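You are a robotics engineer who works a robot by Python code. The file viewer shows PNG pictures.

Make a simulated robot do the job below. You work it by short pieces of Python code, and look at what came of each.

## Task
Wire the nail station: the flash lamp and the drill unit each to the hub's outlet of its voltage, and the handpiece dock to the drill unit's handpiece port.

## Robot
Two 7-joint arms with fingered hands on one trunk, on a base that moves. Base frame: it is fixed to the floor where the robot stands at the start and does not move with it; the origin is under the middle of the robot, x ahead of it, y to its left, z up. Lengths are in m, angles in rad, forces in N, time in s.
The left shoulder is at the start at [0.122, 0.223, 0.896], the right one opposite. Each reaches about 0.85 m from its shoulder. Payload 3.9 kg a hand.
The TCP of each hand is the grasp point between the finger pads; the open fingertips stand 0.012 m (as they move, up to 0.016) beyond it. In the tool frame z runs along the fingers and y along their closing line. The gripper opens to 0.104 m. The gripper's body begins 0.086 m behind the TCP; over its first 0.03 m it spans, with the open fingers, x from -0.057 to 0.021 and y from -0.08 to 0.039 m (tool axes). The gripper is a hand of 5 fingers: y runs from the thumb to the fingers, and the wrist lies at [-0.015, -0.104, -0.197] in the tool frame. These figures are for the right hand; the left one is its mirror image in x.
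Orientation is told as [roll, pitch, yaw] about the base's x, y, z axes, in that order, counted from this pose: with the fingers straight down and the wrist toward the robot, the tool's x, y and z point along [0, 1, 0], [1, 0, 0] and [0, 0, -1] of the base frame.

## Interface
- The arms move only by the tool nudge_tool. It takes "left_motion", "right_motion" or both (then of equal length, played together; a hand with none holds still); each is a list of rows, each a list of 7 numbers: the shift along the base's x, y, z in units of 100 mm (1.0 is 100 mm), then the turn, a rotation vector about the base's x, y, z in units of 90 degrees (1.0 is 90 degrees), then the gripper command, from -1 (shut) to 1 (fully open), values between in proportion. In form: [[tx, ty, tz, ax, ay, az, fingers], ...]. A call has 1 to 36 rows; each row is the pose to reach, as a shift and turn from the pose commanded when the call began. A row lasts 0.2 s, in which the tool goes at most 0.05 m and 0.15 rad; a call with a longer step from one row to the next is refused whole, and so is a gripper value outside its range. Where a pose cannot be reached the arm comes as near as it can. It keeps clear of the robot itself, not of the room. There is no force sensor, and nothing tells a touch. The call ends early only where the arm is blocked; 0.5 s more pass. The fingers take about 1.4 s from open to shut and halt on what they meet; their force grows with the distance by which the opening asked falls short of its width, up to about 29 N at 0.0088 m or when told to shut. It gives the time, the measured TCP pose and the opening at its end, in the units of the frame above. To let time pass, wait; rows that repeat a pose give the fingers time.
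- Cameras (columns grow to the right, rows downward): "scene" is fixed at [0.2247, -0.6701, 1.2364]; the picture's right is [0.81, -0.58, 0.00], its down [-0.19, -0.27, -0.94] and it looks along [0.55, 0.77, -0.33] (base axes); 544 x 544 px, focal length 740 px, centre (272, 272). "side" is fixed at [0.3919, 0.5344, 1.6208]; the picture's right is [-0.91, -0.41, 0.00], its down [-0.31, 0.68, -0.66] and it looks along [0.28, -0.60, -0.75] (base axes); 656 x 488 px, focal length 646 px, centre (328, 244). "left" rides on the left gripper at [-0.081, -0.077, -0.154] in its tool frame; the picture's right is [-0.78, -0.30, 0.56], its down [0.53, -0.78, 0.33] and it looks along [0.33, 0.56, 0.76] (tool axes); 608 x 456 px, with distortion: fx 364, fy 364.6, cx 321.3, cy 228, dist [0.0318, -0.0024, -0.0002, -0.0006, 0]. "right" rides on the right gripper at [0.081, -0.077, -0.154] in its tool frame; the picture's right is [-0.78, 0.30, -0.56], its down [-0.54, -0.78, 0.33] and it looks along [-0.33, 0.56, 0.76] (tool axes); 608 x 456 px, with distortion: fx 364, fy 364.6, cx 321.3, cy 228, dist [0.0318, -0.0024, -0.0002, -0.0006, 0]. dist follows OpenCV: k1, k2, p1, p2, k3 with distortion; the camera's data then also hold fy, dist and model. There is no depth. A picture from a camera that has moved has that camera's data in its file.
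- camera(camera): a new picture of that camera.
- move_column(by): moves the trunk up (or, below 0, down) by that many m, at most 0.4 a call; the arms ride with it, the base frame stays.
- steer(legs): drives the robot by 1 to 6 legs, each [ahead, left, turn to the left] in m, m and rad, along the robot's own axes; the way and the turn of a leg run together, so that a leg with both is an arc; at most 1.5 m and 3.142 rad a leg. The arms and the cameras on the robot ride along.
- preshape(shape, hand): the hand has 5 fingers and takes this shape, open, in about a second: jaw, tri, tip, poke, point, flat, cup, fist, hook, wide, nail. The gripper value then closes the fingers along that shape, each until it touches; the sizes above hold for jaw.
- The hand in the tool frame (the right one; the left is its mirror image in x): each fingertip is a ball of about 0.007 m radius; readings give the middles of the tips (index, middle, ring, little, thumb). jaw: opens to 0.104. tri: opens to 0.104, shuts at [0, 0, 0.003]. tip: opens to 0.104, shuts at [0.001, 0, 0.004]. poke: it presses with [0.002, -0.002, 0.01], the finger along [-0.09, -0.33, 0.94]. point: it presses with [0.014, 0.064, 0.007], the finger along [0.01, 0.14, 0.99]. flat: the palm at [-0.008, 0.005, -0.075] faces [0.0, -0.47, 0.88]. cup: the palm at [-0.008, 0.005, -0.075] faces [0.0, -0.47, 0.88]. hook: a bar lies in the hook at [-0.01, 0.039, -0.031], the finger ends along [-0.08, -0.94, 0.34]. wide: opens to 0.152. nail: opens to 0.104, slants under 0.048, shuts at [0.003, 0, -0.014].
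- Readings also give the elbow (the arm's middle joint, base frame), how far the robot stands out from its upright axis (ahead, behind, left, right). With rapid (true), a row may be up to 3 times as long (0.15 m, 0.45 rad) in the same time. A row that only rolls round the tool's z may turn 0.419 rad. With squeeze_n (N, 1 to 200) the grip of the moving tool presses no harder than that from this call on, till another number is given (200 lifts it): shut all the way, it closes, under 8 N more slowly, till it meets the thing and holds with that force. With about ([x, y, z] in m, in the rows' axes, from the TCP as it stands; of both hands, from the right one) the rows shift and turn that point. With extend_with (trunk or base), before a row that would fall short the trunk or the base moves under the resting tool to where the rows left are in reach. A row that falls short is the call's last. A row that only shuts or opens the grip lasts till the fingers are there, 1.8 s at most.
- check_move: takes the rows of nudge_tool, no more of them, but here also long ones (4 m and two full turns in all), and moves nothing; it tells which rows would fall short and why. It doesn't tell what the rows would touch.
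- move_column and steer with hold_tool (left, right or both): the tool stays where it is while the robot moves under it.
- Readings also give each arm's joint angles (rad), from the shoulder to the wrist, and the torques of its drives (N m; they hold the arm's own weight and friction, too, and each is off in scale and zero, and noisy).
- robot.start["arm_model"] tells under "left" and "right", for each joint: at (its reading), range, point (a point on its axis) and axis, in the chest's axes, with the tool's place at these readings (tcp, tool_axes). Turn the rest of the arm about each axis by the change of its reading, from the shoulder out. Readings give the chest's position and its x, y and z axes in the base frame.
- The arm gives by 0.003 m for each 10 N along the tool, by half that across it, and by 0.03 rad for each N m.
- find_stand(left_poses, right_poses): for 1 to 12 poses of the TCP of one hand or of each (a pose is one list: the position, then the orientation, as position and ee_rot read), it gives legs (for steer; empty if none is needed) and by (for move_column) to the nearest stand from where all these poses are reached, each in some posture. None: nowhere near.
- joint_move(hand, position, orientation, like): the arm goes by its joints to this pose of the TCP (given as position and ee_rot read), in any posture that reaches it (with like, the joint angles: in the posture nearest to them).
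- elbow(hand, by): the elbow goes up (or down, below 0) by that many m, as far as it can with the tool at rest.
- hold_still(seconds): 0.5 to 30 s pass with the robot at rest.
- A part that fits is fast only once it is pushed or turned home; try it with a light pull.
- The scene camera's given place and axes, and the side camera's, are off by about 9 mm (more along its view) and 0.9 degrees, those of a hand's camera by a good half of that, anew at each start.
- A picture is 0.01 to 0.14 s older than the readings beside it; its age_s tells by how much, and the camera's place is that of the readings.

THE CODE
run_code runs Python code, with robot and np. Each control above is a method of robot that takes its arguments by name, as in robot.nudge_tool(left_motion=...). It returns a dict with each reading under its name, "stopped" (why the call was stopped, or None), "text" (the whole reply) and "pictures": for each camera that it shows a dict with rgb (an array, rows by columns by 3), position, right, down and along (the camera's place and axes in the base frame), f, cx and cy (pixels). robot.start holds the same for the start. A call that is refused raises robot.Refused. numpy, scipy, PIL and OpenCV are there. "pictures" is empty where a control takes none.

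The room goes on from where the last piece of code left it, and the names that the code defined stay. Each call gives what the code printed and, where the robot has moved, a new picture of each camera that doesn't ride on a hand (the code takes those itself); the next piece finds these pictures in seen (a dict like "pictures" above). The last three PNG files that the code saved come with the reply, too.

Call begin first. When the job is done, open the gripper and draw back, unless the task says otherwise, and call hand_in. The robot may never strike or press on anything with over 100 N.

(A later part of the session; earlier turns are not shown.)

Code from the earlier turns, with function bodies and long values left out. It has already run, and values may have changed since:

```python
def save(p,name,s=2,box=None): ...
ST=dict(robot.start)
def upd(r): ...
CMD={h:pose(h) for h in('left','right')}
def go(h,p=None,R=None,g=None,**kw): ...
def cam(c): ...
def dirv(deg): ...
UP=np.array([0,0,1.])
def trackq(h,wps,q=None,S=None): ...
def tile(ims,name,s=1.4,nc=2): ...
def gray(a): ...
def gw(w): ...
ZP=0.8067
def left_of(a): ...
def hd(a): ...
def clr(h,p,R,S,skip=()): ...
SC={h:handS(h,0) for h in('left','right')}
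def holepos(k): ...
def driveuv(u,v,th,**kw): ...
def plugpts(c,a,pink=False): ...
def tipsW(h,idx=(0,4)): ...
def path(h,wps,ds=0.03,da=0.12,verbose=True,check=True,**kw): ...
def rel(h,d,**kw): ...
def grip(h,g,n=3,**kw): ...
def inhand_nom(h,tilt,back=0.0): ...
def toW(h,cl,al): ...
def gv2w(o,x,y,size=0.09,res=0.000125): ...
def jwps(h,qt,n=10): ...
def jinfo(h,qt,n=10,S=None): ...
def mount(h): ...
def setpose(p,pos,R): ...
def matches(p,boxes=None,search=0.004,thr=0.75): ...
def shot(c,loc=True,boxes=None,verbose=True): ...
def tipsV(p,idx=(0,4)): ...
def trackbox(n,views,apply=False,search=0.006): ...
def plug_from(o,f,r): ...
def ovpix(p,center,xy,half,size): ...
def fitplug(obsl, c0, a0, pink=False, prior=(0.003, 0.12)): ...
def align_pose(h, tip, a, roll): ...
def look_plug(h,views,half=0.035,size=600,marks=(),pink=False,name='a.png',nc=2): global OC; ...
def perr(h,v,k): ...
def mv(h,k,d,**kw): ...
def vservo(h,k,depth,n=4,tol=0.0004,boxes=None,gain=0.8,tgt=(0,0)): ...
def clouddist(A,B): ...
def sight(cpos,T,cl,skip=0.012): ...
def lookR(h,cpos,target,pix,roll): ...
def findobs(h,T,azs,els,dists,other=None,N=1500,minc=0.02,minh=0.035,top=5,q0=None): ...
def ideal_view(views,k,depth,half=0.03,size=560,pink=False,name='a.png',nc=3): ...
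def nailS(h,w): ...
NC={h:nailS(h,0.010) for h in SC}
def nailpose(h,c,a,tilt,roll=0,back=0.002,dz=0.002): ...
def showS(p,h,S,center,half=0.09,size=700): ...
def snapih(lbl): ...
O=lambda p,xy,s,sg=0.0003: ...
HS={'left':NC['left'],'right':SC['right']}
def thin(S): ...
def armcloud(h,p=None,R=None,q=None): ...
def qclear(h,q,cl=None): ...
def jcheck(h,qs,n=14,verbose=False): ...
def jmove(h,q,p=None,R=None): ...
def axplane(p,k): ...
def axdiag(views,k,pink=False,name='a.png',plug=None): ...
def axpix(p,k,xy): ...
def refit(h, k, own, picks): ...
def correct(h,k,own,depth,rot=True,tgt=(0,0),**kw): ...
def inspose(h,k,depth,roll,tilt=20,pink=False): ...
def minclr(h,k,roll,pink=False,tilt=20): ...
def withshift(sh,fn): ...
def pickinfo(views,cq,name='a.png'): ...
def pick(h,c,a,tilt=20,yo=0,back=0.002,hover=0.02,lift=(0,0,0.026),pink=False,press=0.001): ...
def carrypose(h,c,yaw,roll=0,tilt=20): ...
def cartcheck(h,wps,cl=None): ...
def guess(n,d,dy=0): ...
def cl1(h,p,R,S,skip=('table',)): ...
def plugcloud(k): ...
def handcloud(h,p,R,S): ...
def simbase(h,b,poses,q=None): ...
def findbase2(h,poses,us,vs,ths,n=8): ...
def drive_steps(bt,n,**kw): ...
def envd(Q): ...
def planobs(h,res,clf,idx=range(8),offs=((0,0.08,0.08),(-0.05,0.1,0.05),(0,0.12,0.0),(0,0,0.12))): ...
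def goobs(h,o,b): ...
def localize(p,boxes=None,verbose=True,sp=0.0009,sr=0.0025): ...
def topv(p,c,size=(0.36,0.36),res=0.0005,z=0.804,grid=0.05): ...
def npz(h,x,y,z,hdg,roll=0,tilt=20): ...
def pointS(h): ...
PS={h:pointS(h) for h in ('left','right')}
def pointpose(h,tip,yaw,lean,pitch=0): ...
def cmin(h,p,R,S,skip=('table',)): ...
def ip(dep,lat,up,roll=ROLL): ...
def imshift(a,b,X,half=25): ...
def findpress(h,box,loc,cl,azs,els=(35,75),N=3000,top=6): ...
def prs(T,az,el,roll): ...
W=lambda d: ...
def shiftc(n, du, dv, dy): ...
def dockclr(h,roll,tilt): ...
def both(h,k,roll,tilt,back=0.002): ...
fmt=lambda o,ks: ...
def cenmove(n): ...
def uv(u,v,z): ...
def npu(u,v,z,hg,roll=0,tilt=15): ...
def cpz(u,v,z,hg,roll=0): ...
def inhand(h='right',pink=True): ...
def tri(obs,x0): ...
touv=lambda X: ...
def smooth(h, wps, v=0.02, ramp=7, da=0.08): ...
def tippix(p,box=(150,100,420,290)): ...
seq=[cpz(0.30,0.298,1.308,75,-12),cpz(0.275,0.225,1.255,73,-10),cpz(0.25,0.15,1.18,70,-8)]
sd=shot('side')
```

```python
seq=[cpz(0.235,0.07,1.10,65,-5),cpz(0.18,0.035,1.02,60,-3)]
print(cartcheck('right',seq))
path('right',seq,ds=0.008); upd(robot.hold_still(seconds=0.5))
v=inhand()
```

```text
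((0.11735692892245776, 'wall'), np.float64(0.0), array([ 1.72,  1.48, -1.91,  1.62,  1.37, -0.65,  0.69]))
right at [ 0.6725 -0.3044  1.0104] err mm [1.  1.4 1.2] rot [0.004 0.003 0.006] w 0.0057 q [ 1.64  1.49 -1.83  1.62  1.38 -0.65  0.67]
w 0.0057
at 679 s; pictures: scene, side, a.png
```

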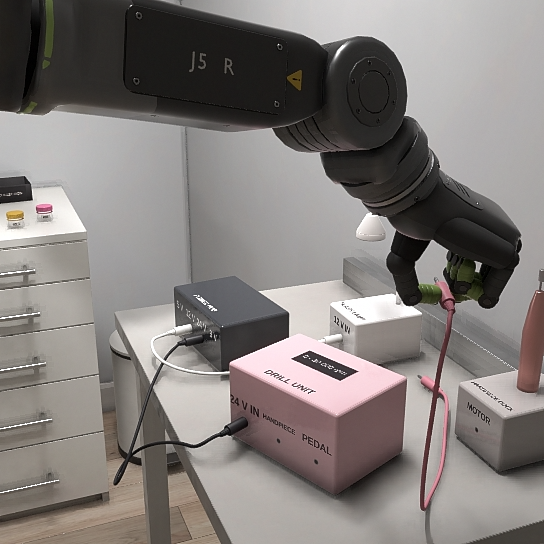

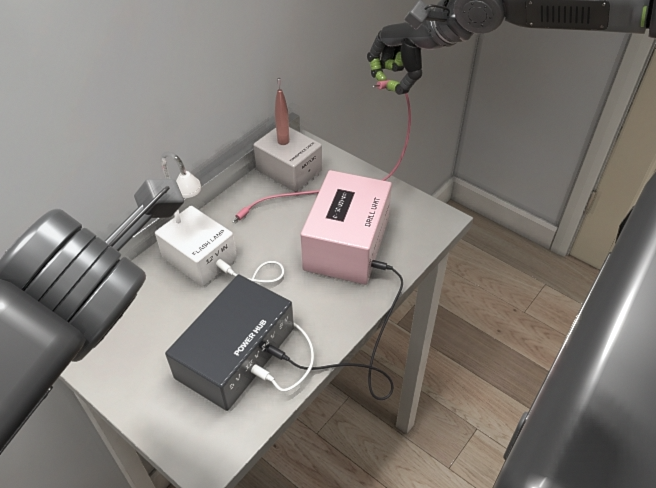

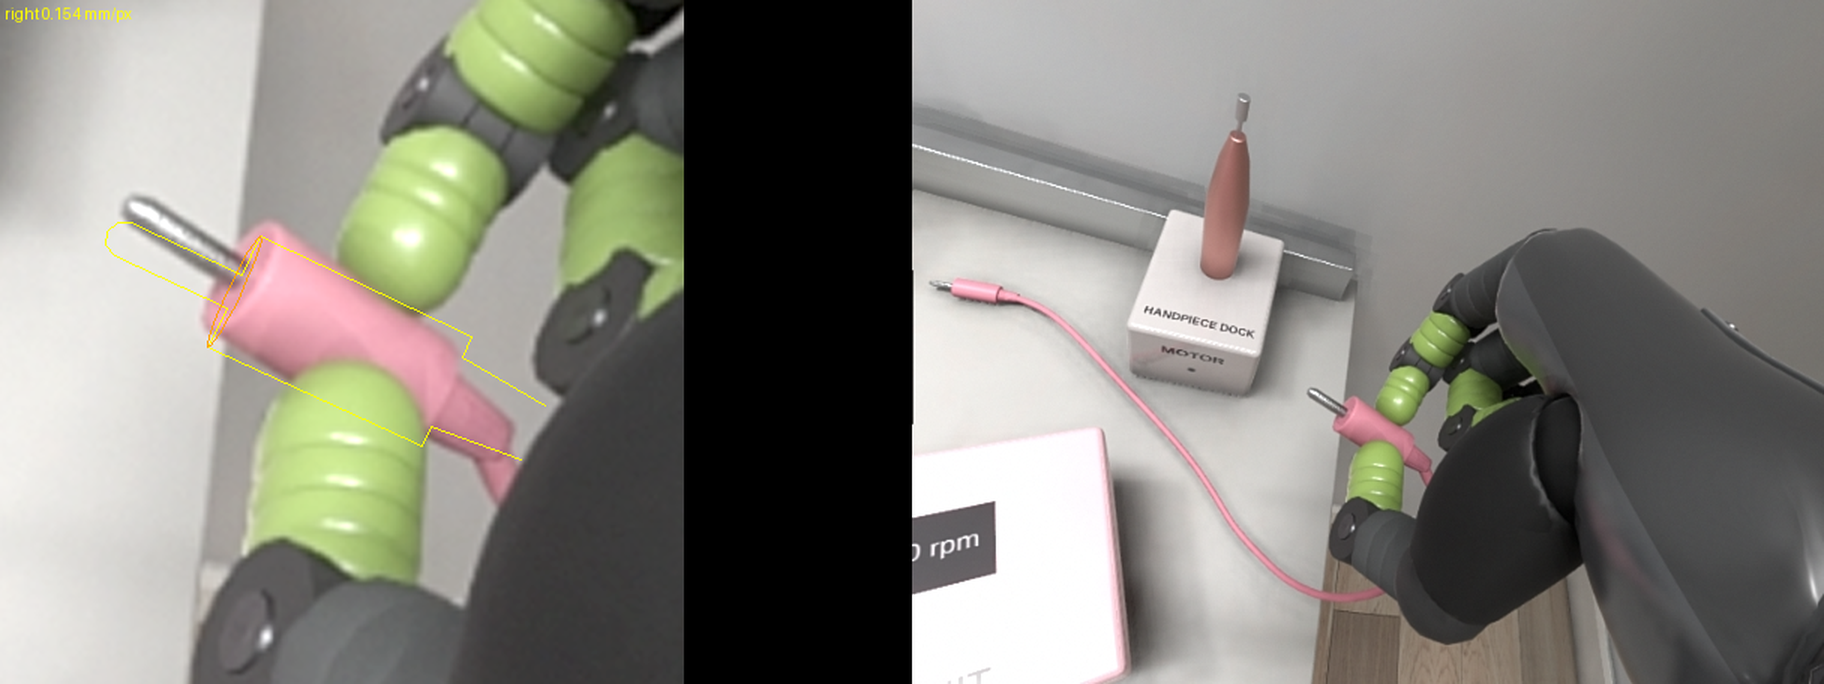

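```python
seq=[cpz(0.09,0.05,0.93,55,0),cpz(0.055,0.075,0.84,50,0)]
print(cartcheck('right',seq))
path('right',seq,ds=0.008); upd(robot.hold_still(seconds=0.5))
v=inhand()
```

```text
((0.031124734166176626, 'table'), np.float64(0.0001), array([ 1.34,  1.5 , -2.18,  1.88,  0.13, -0.49,  2.07]))
right at [ 0.5592 -0.2341  0.8306] err mm [-0.   1.5  1.5] rot [0.003 0.    0.004] w 0.0057 q [ 1.26  1.51 -2.09  1.88  0.14 -0.49  2.04]
w 0.0057
at 686 s; pictures: scene, side, a.png
```

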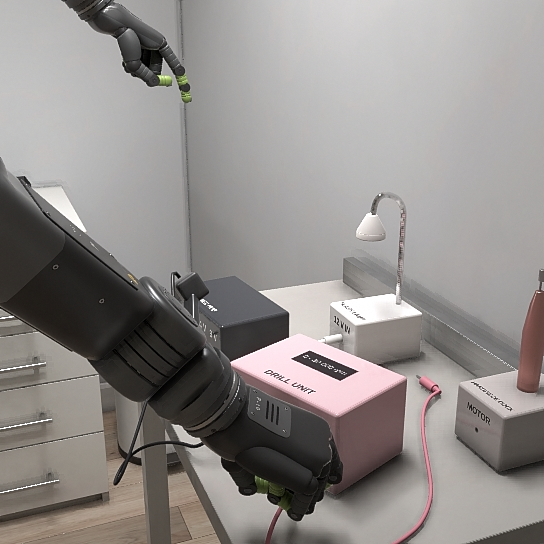

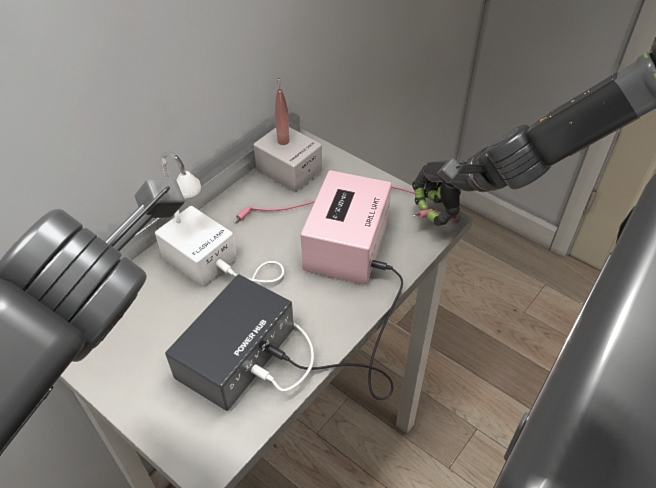

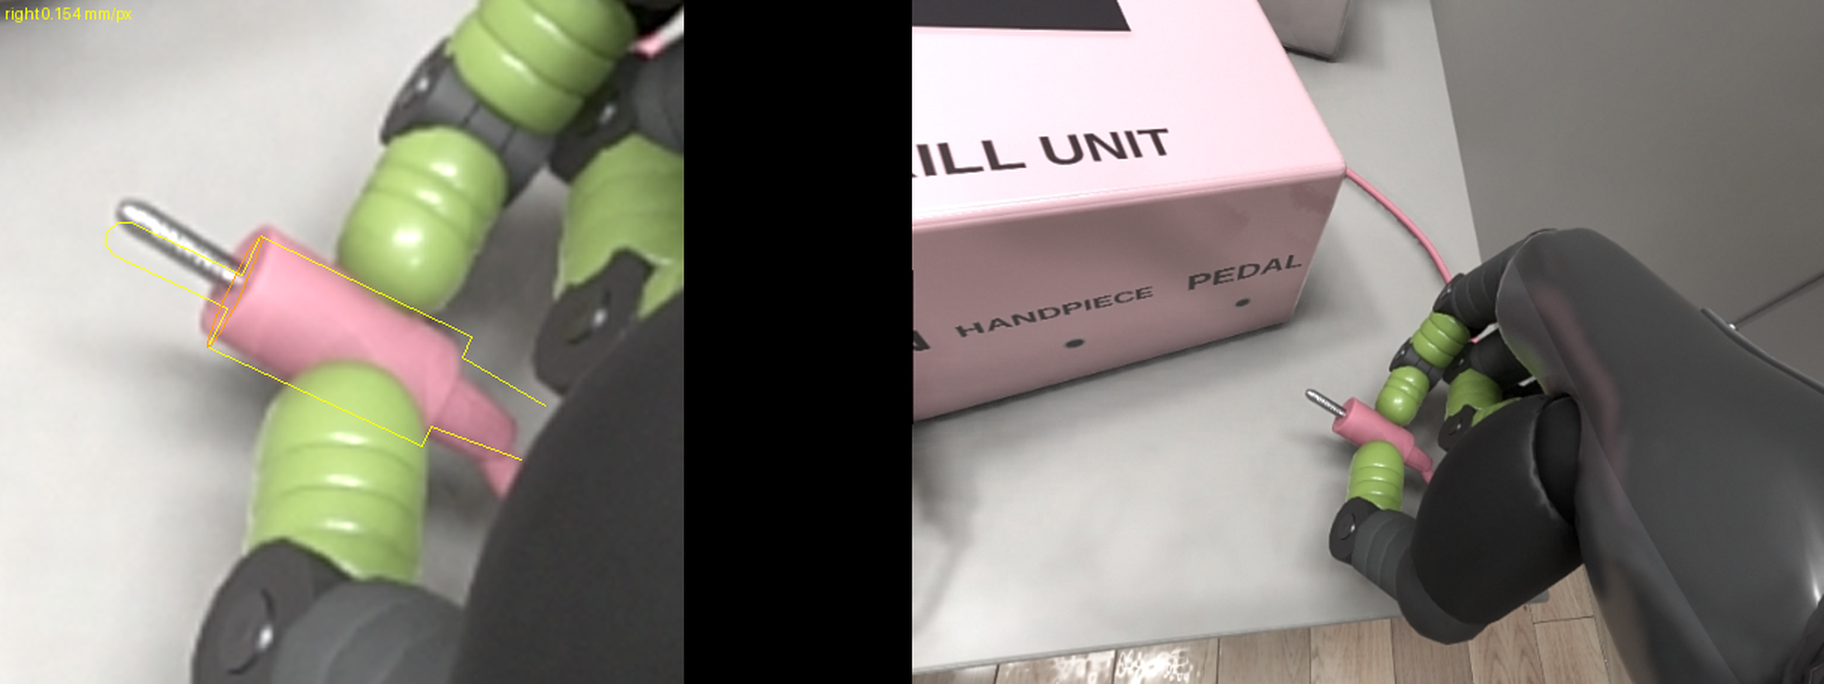

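```python
off=v['tool'][0]-CMD['right'][0]; print(off); off[2]=0
cs=uv(0.055,0.075,ZP); ps,Rs=nailpose('right',cs,dirv(50),20,back=0.003)
go('right',ps-off+[0,0,0.012],Rs,ds=0.005,da=0.04)
grip('right',-1,n=1,squeeze_n=6,verbose=False)
go('right',ps-off,Rs,ds=0.003); print(tipsW('right'))
grip('right',gw(0.022),n=2); upd(robot.hold_still(seconds=0.5))
v=shot('right'); cq=cs.copy(); pickinfo([v],cq); save(v,'b.png',1.5); print(tipsV(v))
```

```text
[-0.0013  0.0016  0.0014]
right at [ 0.5593 -0.2315  0.8075] err mm [-0.7  1.8  1.2] rot [0.004 0.007 0.   ] w 0.0057 q [ 1.14  1.46 -2.06  1.8  -0.15 -0.4   2.38]
right at [ 0.5592 -0.2311  0.7964] err mm [-0.8  2.2  2.1] rot [-0.002  0.001 -0.001] w 0.007 q [ 1.09  1.43 -2.04  1.76 -0.24 -0.4   2.48]
[[ 0.5654 -0.2376  0.8108]
 [ 0.549  -0.2241  0.8113]]
right at [ 0.56   -0.2307  0.7949] err mm [0.  2.6 0.6] rot [-0.002  0.001 -0.001] w 0.0223 q [ 1.09  1.43 -2.04  1.76 -0.24 -0.4   2.48]
right loc [ 0.7  0.5 -0.7 -0.7  0.8  0.4] {'dH': 0.07, 'dP': 0.06, 'dhp': 0.06, 'dped': 0.05}
[[ 0.57   -0.246   0.8082]
 [ 0.5414 -0.2212  0.8106]]
at 692 s; pictures: scene, side, a.png, b.png
```

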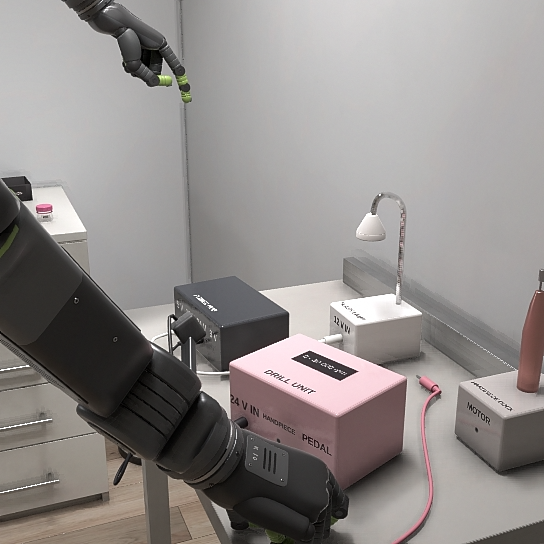

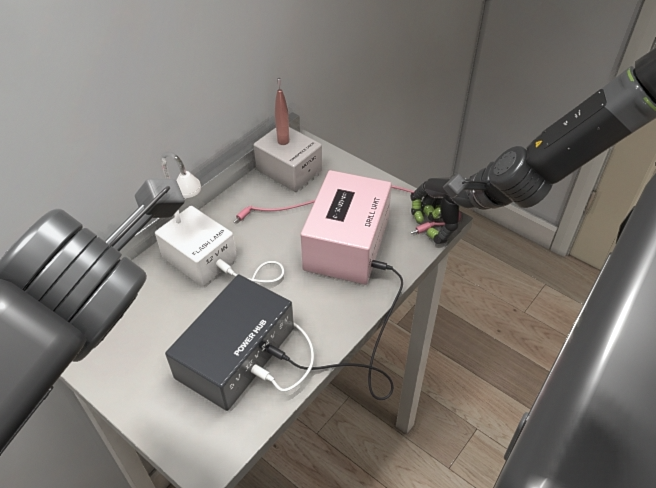

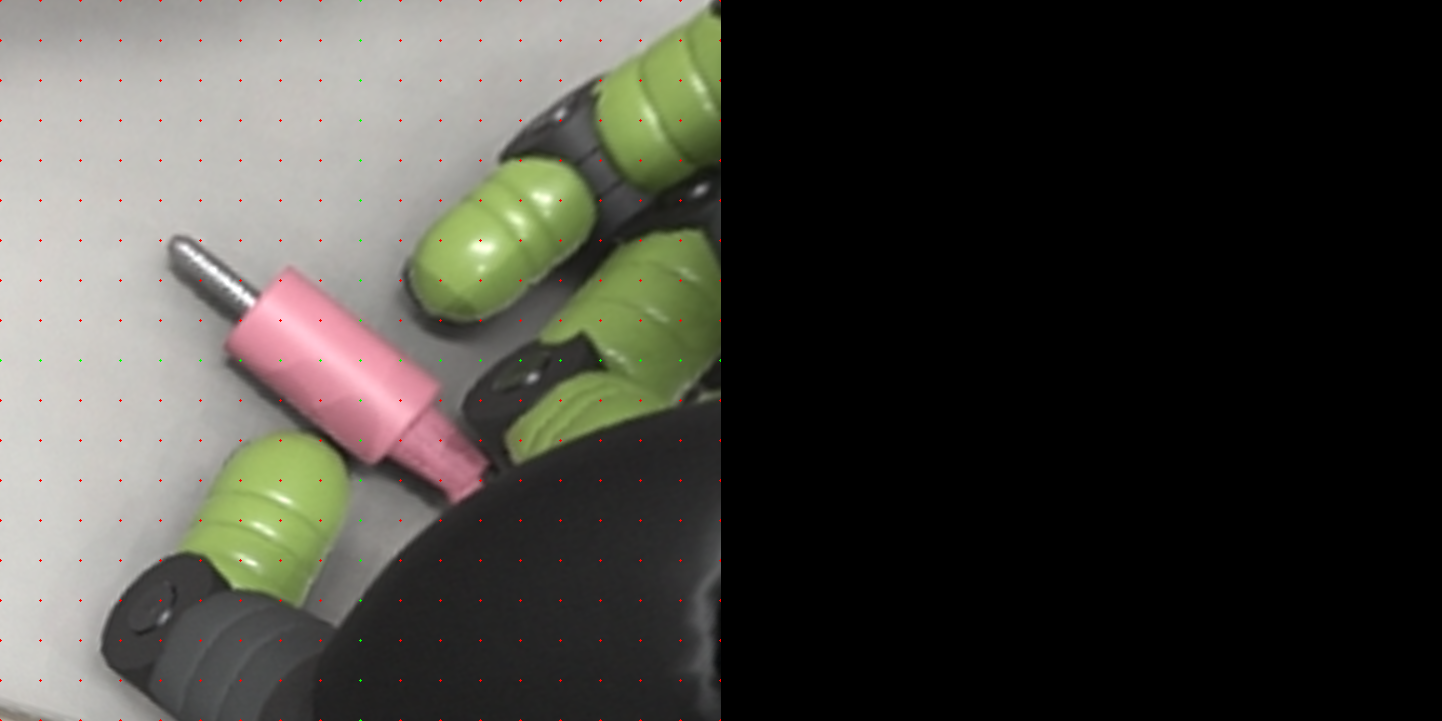

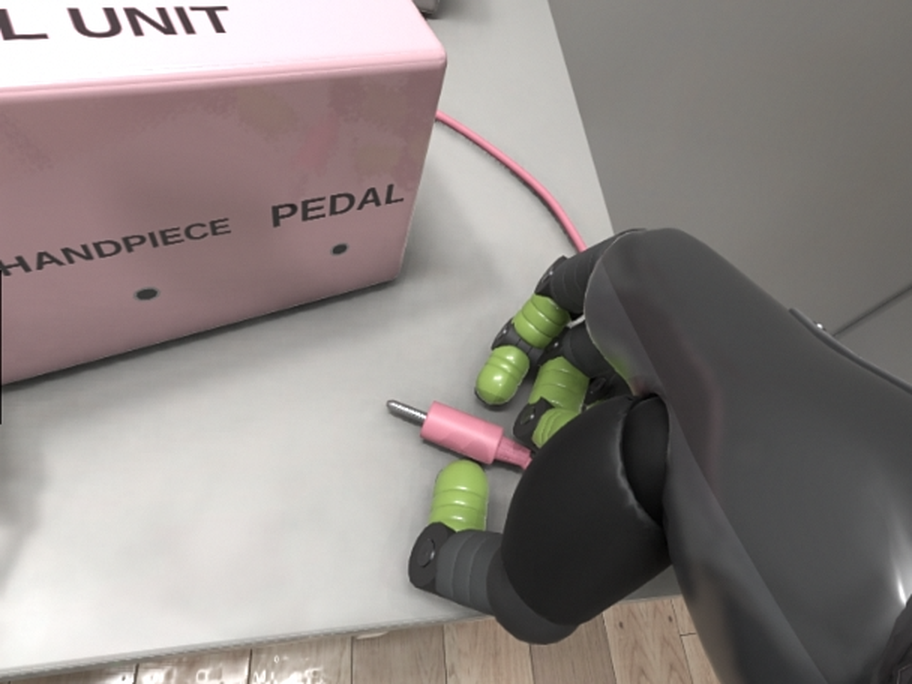

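```python
c2,a2=plug_from(cq,(258,308),(405,426)); print(c2,hd(a2))
X,ah=holepos('dhp'); l=left_of(ah); ROLL=20
def ip(dep,lat,up,roll=None,k='dhp',tilt=20):
    X,ah=holepos(k); p,R=inspose('right',k,dep,ROLL if roll is None else roll,tilt,True); return p+lat*left_of(ah)+up*UP,R
way=[npu(0.045,0.10,0.84,30,8,20),ip(-0.012,-0.01,0.012),ip(-0.005,0,0),ip(0.016,0,0)]
print(trackq('right',[(p,R,None) for p,R in way],S=NC['right']))
for p,R in way: print(clr('right',p,R,NC['right']),round(clouddist(handcloud('right',p,R,NC['right']),plugcloud('d24')),4))
rel('right',[0,0,0.012],ds=0.006,verbose=False)
v2=pick('right',c2,a2,tilt=20,back=0.004,hover=0.012,lift=(0,0,0.024),pink=True,press=0.001)
```

```text
[ 0.5582 -0.2276  0.8067] 51.245252678677105
(array([ 1.2495,  1.2363, -1.9944,  1.9344,  0.6236, -0.9468,  2.6102]), np.float64(5.726957885430661e-05), (0.004869707303961733, 'drill'), np.float64(0.3917886569224893))
table 31 drill 41 0.0667
table 27 drill 33 0.03
table 15 drill 26 0.0135
drill 5 table 15 0.0113
clear drill 36 dock 179
right at [ 0.5583 -0.2266  0.8074] err mm [1.2 2.3 1.1] rot [ 0.002 -0.001  0.002] w 0.0223 q [ 1.12  1.47 -2.04  1.81 -0.18 -0.39  2.4 ]
offset [-1.5  1.6  1.5]
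right at [ 0.5594 -0.2282  0.7942] err mm [0.8 2.3 0.9] rot [ 0.002 -0.003  0.003] w 0.0223 q [ 1.08  1.44 -2.03  1.76 -0.26 -0.39  2.48]
[[ 0.5716 -0.2421  0.8068]
 [ 0.5423 -0.218   0.8092]]
right at [ 0.5584 -0.2285  0.7938] err mm [-0.2  2.   0.5] rot [ 0.002 -0.001  0.   ] w 0.0065 q [ 1.08  1.44 -2.03  1.76 -0.26 -0.38  2.48]
right at [ 0.5573 -0.228   0.8191] err mm [-1.3  2.5  1.8] rot [-0.     0.     0.001] w 0.0064 q [ 1.14  1.49 -2.03  1.83 -0.1  -0.38  2.3 ]
at 698 s; pictures: scene, side, a.png
```

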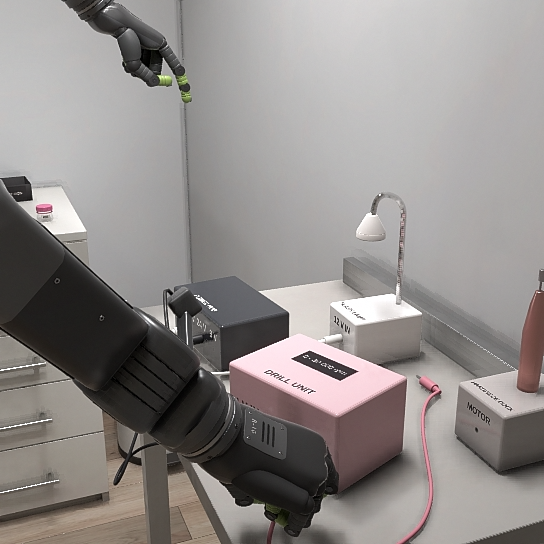

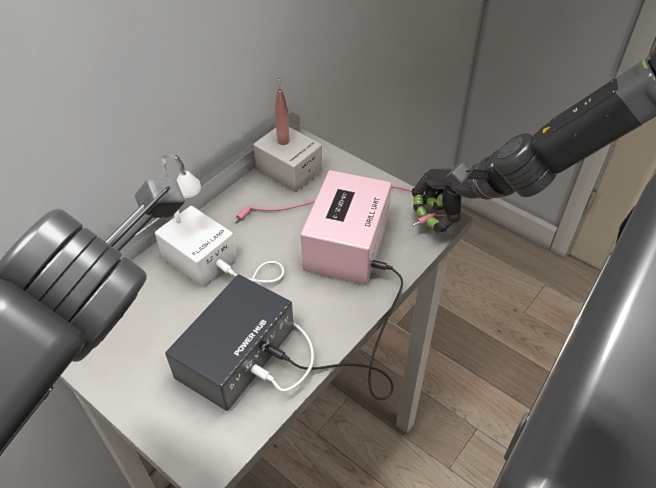

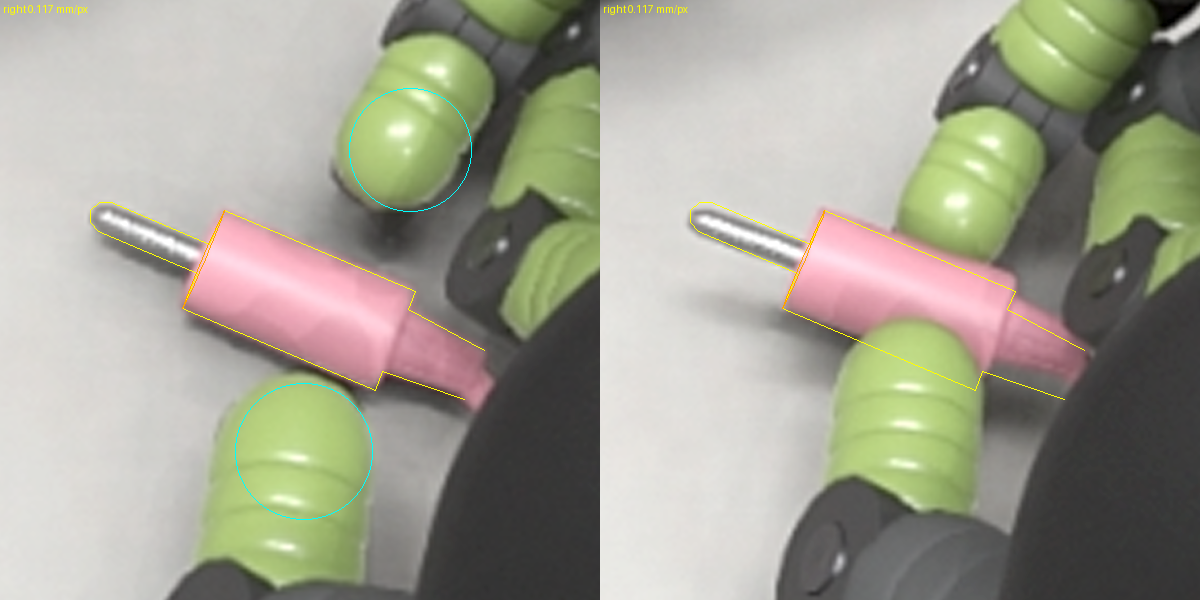

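```python
grip('right',-1,n=1,squeeze_n=11,verbose=False)
v=shot('right',verbose=False); off=v['tool'][0]-CMD['right'][0]; print(off)
path('right',[(p-off,R,None) for p,R in way[:2]],ds=0.01,da=0.08); upd(robot.hold_still(seconds=0.5))
v=shot('right'); off=v['tool'][0]-CMD['right'][0]; print(off)
path('right',[(p-off,R,None) for p,R in way[2:3]],ds=0.005); upd(robot.hold_still(seconds=0.5))
own=shot('right'); perr('right',own,'dhp')
axdiag([own,shot('scene')],'dhp',pink=True); save(own,'b.png',1.5)
A=armcloud('right'); B=plugcloud('d24'); clf=(np.vstack([A[0],B[0]]),np.r_[A[1],B[1]])
HS['left']=PS['left']; SCold=SC['left']; SC['left']=PS['left']
res=findobs('left',X-0.004*ah,(100,125),(-3,22),(0.14,0.3),other=clf,N=3000,top=8)
SC['left']=SCold
pl=planobs('left',res,clf)
```

```text
[-0.001   0.0019  0.0012]
right at [ 0.5714 -0.1666  0.8306] err mm [-1.1  0.7  1.3] rot [-0.001  0.002  0.005] w 0.0053 q [ 1.25  1.34 -2.    1.99  0.6  -0.92  2.57]
right loc [ 0.5  0.2 -0.6 -2.1 -1.5 -2.6] {'dP': 0.22, 'dSR': 0.23, 'dD': 0.25, 'dU': 0.1}
[-0.0026  0.001   0.0012]
right at [ 0.5801 -0.1537  0.8189] err mm [0.4 1.8 1.5] rot [-0.001  0.002  0.005] w 0.0053 q [ 1.22  1.28 -2.    1.97  0.58 -0.94  2.62]
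right loc [ 1.2  0.4  0.1 -1.   0.4 -2. ] {'dSR': 0.12, 'dD': 0.12, 'dU': 0.23}
pin tip mm (in,left,up) [-4.24  0.64 -0.02] yaw,pitch deg 0.4 -0.2
[1131, 1389, 117, 3, 239] 121
az 106 el 11 d 0.21 roll 175 [546. 178.] [ 0.4881 -0.1307  0.8593] [ 0.32 -0.24 -1.28  1.14  0.67 -0.29  2.93] (0.03249021930725485, 'table') 0.04 0.07
az 104 el 9 d 0.23 roll 155 [525. 211.] [ 0.5029 -0.1102  0.88  ] [ 0.18 -0.23 -1.07  1.29  0.79 -0.45  2.9 ] (0.043186463966833954, 'table') 0.043 0.1
az 113 el 14 d 0.24 roll 27 [548. 207.] [ 0.664  -0.0498  0.9005] [ 1.16 -0.14 -2.24  1.24 -1.   -0.96  2.11] (0.021853356614111415, 'drill') 0.058 0.26
az 110 el 12 d 0.25 roll 22 [526. 242.] [ 0.6546 -0.05    0.8973] [ 1.07 -0.08 -2.13  1.17 -1.35 -0.85  2.34] (0.02459889711249664, 'drill') 0.06 0.32
az 101 el 20 d 0.19 roll -166 [539.  97.] [ 0.4758 -0.1281  0.856 ] [ 0.63 -0.2  -1.65  1.12  0.79 -0.18  2.97] (0.027260187151228882, 'table') 0.041 0.03
az 114 el 9 d 0.23 roll -162 [501.  92.] [ 0.4667 -0.1295  0.8534] [ 0.15 -0.31 -1.19  0.98  0.01  0.06  2.97] (0.025219598566238954, 'table') 0.041 0.03
az 111 el 7 d 0.23 roll 179 [527. 149.] [ 0.4771 -0.1168  0.8642] [ 0.18 -0.23 -1.24  1.14  0.41 -0.08  2.97] (0.037919183601542394, 'table') 0.047 0.03
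az 104 el 9 d 0.26 roll 50 [473. 117.] [ 0.674  -0.0296  0.8961] [ 1.28 -0.12 -2.33  1.33 -0.95 -0.87  1.77] (0.026172059656174702, 'drill') 0.072 0.24
0 (-0.022912158657911436, 'torso') (array([0.  , 0.12, 0.  ]),) ((-0.007520263995333509, 'torso'), (-0.022912158657911436, 'torso'))
1 (-0.044893959330324085, 'torso') (array([0.  , 0.12, 0.  ]),) ((-0.01201372447897911, 'torso'), (-0.044893959330324085, 'torso'))
2 (0.015887307893858813, 'drill') (array([0.  , 0.08, 0.08]),) ((0.09122582342344726, 'other'), (0.015887307893858813, 'drill'))
3 (0.018624386483832793, 'drill') (array([0.  , 0.08, 0.08]),) ((0.09220626476217858, 'other'), (0.018624386483832793, 'drill'))
4 (0.022698131078495307, 'table') (array([0.  , 0.08, 0.08]),) ((0.03388809480448077, 'torso'), (0.022698131078495307, 'table'))
5 (-0.07670423446334051, 'torso') (array([0.  , 0.12, 0.  ]),) ((-0.05433575133498891, 'torso'), (-0.07670423446334051, 'torso'))
6 (-0.061054165461312676, 'torso') (array([0.  , 0.12, 0.  ]),) ((-0.04172348471367096, 'torso'), (-0.061054165461312676, 'torso'))
7 (0.01666133251585675, 'drill') (array([0.  , 0.08, 0.08]),) ((0.09508544483319, 'hub'), (0.01666133251585675, 'drill'))
at 703 s; pictures: scene, side, a.png, b.png
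```

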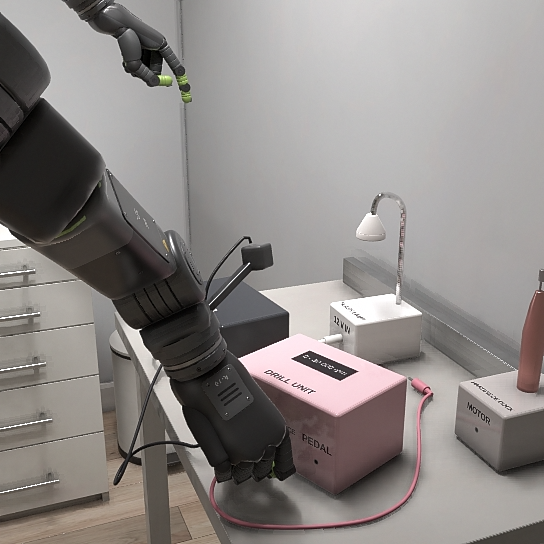

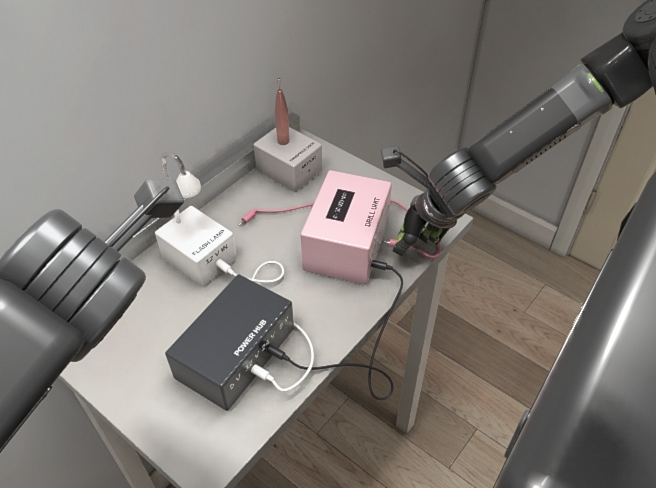

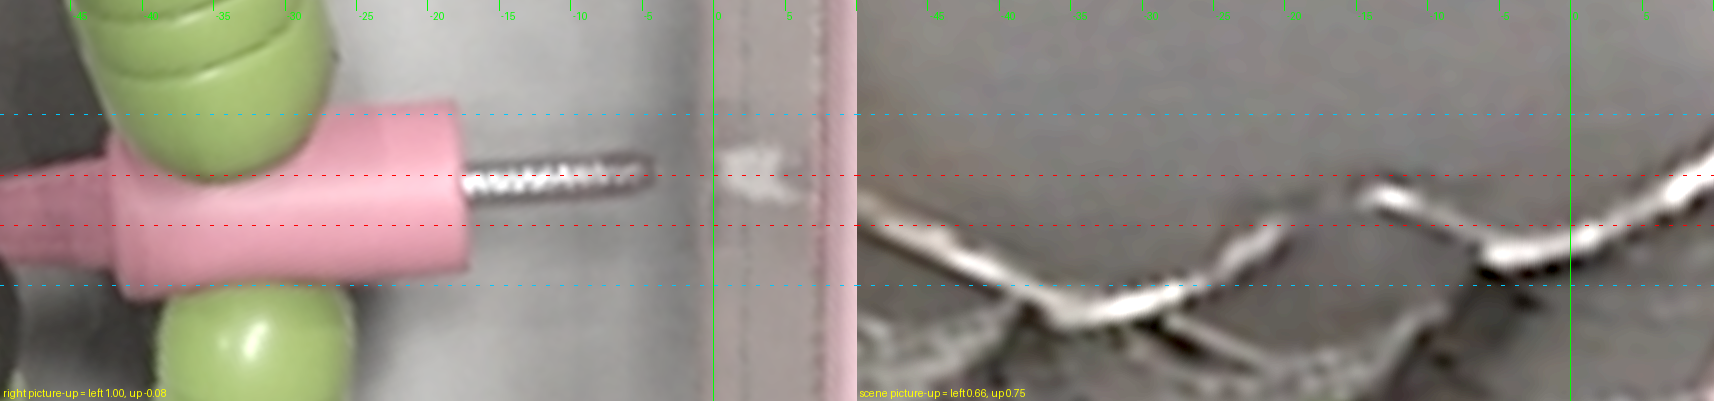

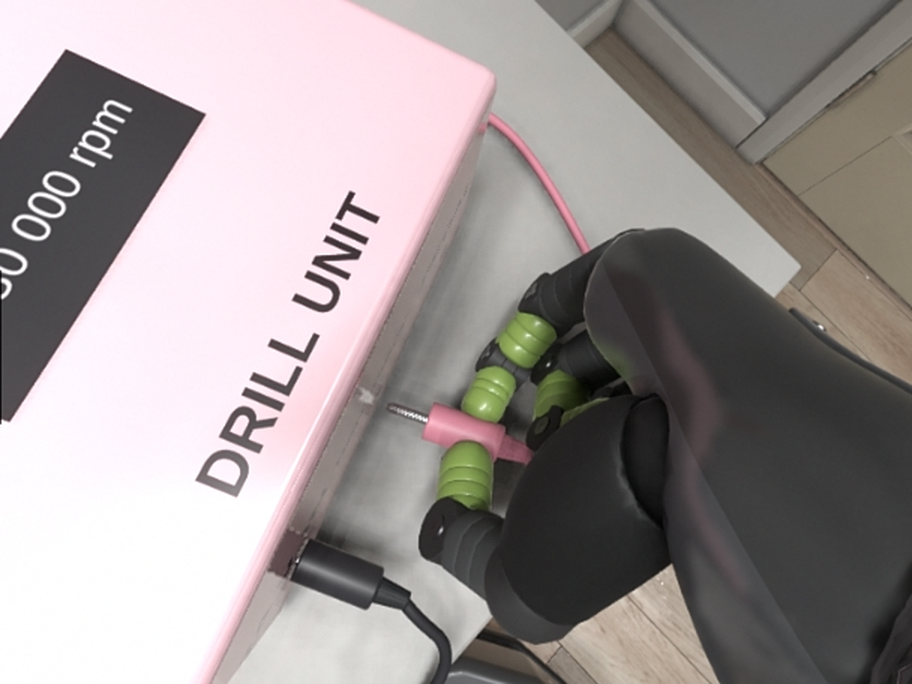

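```python
OB=(res[3],pl[3]); goobs('left',*OB); upd(robot.hold_still(seconds=0.5))
own=shot('right'); ob=shot('left'); perr('right',own,'dhp')
axdiag([own,ob],'dhp',pink=True); tile([own,ob],'b.png',1.5,2)
```

```text
jmove None [-0.0007  0.0007 -0.0002] [ 1.19  0.26 -2.02  1.69 -1.24 -0.79  2.08]
left at [ 0.6529 -0.0503  0.8983] err mm [-1.7 -0.3  1. ] rot [0.002 0.002 0.002] w 0.0961 q [ 1.01 -0.04 -2.03  1.19 -1.42 -0.78  2.3 ]
right loc [ 1.3  0.4  0.  -0.8  0.2 -2.4] {'dSR': 0.12, 'dD': 0.12, 'dU': 0.23}
left loc [-0.5 -0.7  0.2  1.2 -1.  -0.6] {'dH': 0.01}
pin tip mm (in,left,up) [-4.42  0.35 -0.48] yaw,pitch deg 0.4 -0.1
at 709 s; pictures: scene, side, a.png, b.png
```

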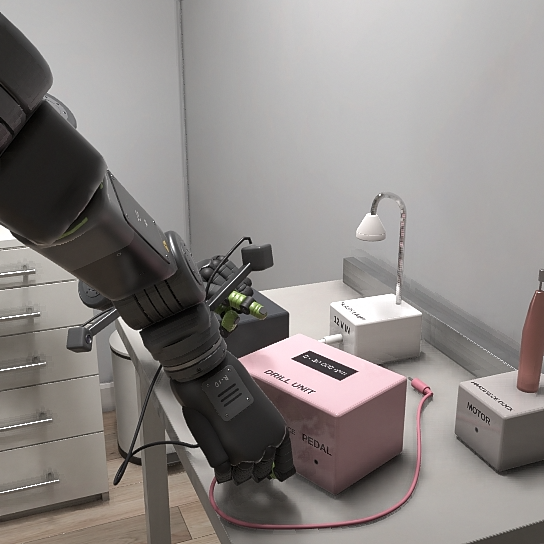

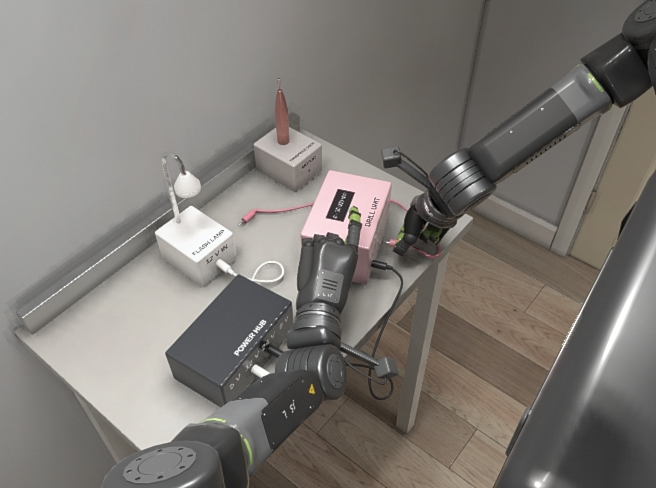

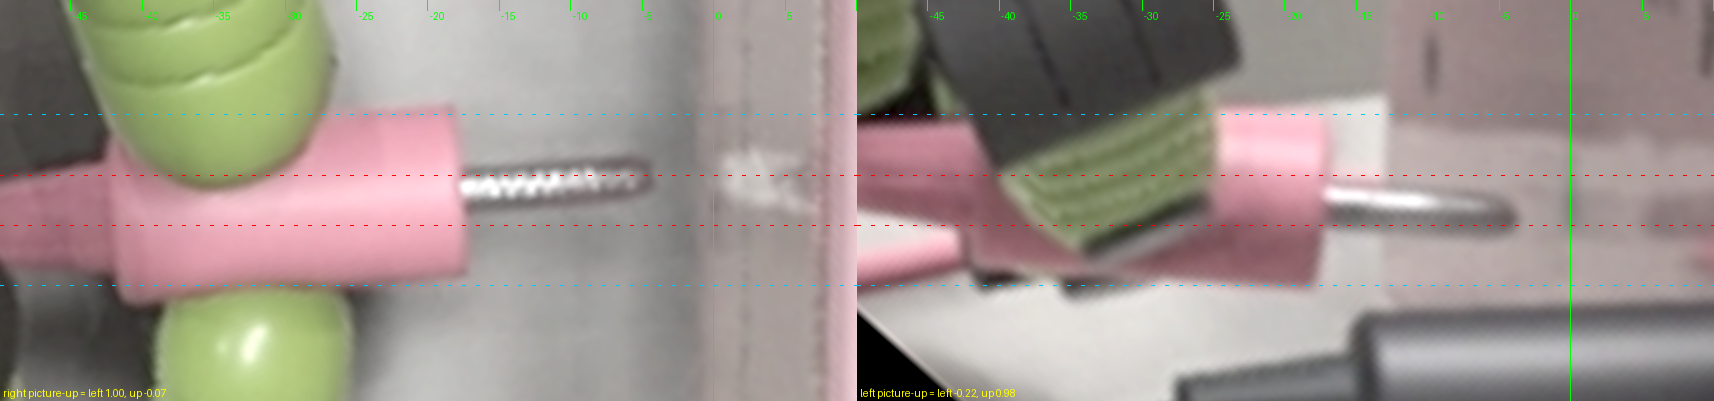

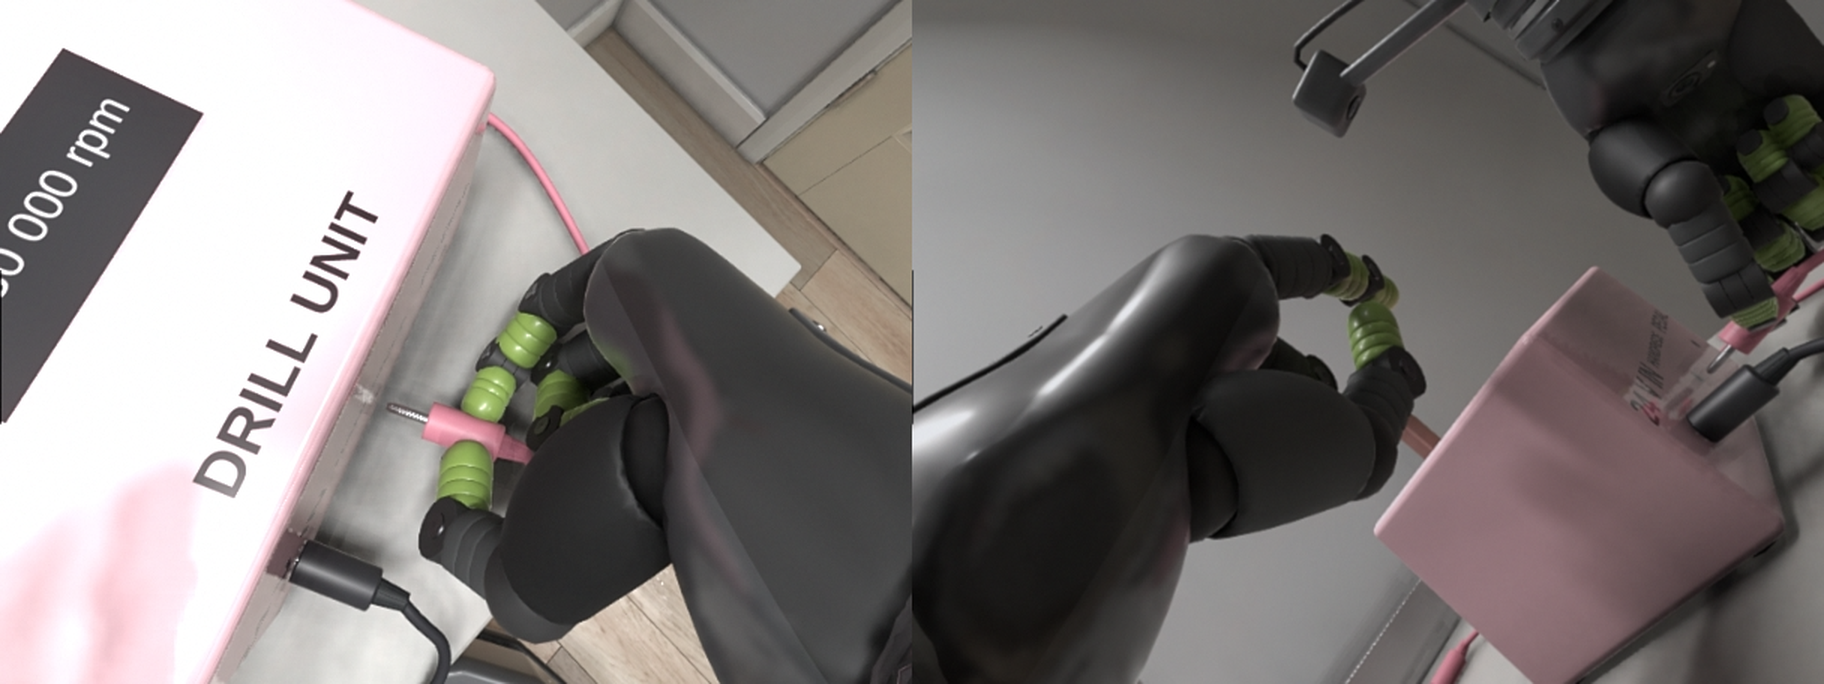

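```python
refit('right','dhp',own,[(own,(654,177),0.026,0.0003),(own,(462,189),0.012,0.0003),(own,(115,217),-0.012,0.0004),(ob,(1518-857,217),0.026,0.0003),(ob,(1320-857,200),0.012,0.0004),(ob,(975-857,178),-0.012,0.0006)])
correct('right','dhp',own,-0.002)
own=shot('right'); ob=shot('left'); perr('right',own,'dhp')
axdiag([own,ob],'dhp',pink=True)
```

```text
fit res [-0.9 -0.2  0.8 -0.1  0.   0.3 -0.4  0.2  0.7 -0.1 -0.1 -0.3  0.2 -0.1  0.4  0.5 -0.5]
(array([ 0.007 , -0.0031, -0.0106]), array([ 0.9105, -0.0372,  0.4118]))
pin tip mm (in,left,up) [-3.89  1.61 -0.83] yaw,pitch deg 3.9 -3.5
right at [ 0.5816 -0.1536  0.8179] err mm [-0.7  1.3  1.4] rot [0.003 0.001 0.001] w 0.005 q [ 1.18  1.28 -1.98  1.99  0.49 -0.94  2.77]
right loc [ 1.   0.7 -0.8  0.1 -2.8 -3.3] {'dSR': 0.18, 'dD': 0.16, 'dU': 0.32}
left loc [-1.9 -1.4 -0.1 -0.8  4.3  2.1] {'dH': 0.38, 'dped': 0.42}
pin tip mm (in,left,up) [-2.22 -0.14  0.78] yaw,pitch deg -0.2 0.2
at 710 s; pictures: scene, side, a.png
```

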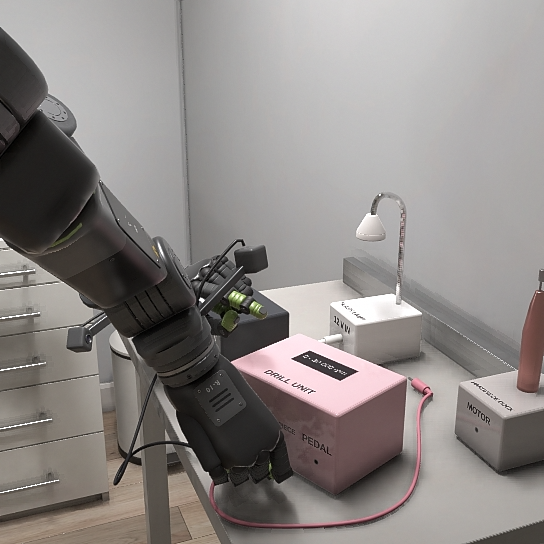

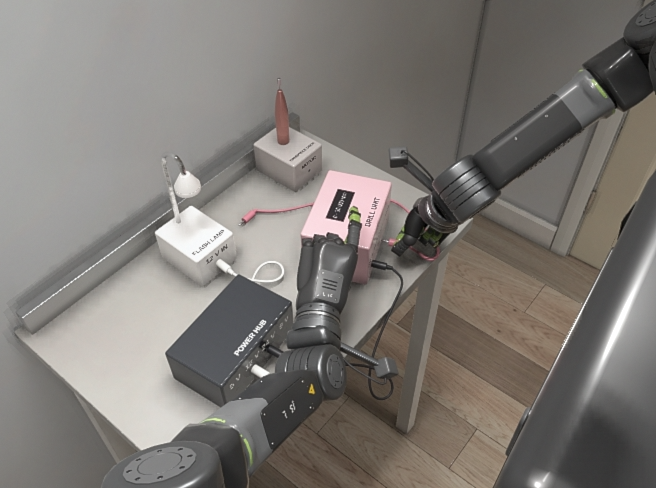

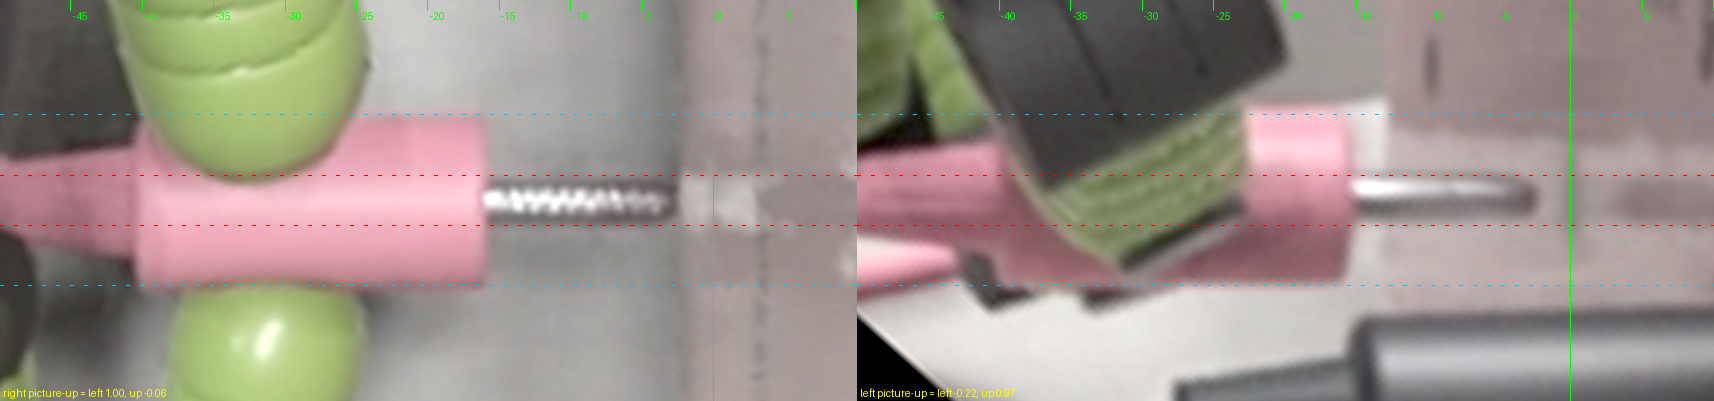

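```python
mv('right','dhp',[0.001,0,-0.0005],ds=0.001)
mv('right','dhp',[0.0055,0,0],ds=0.001); upd(robot.hold_still(seconds=0.5))
own=shot('right'); ob=shot('left'); perr('right',own,'dhp'); trackbox('drill',[shot('scene'),shot('side')])
axdiag([own,ob],'dhp',pink=True)
```

```text
right loc [ 1.6 -0.2 -0.7  0.1  0.1 -2.1] {'dSR': 0.09, 'dD': 0.06, 'dU': 0.14}
left loc [-0.5 -0.7  0.2  1.2 -1.  -0.5] {'dH': 0.01}
pin tip mm (in,left,up) [ 3.81  0.11 -0.22] yaw,pitch deg -0.3 0.1
drill moved by mm,mm,deg [-0.01  0.02  0.04] n [6, 4] rms px 0.05 from start [-30.5  33.5] 0.4
at 713 s; pictures: scene, side, a.png
```

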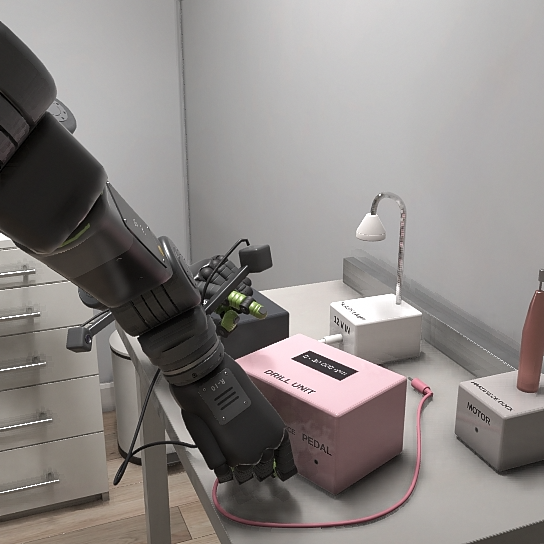

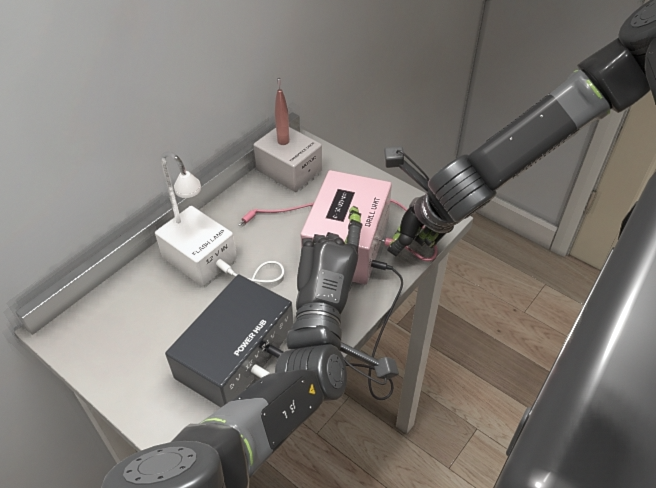

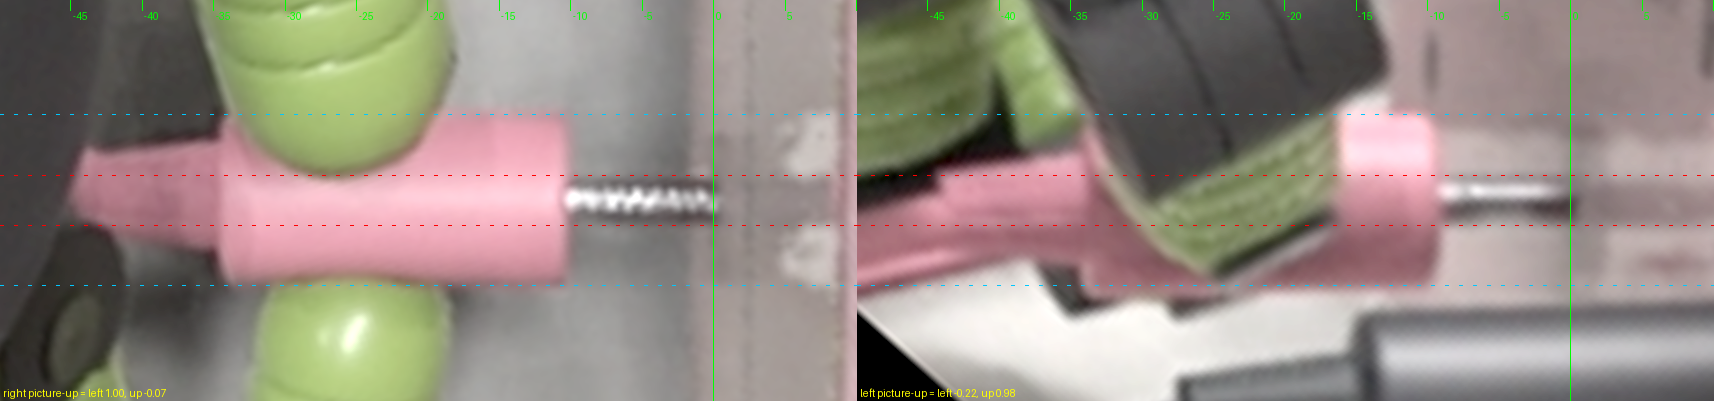

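```python
mv('right','dhp',[0.005,0,0],ds=0.001)
grip('right',-1,n=1,squeeze_n=20,verbose=False)
mv('right','dhp',[0.004,0,0],ds=0.001); upd(robot.hold_still(seconds=0.5))
own=shot('right'); ob=shot('left'); perr('right',own,'dhp'); trackbox('drill',[shot('scene'),shot('side')],apply=True)
axdiag([own,ob],'dhp',pink=True)
```

```text
right loc [ 1.2  0.8  0.  -0.9  0.4 -1.6] {'dSR': 0.08, 'dD': 0.07, 'dU': 0.13}
left loc [ 0.4 -0.5 -0.2  0.8  0.9 -0.4] {'dH': 0.01}
pin tip mm (in,left,up) [10.2  -0.32 -0.63] yaw,pitch deg -0.3 0.1
drill moved by mm,mm,deg [-0.01  0.02  0.04] n [6, 4] rms px 0.04 from start [-30.5  33.5] 0.4
at 716 s; pictures: scene, side, a.png
```

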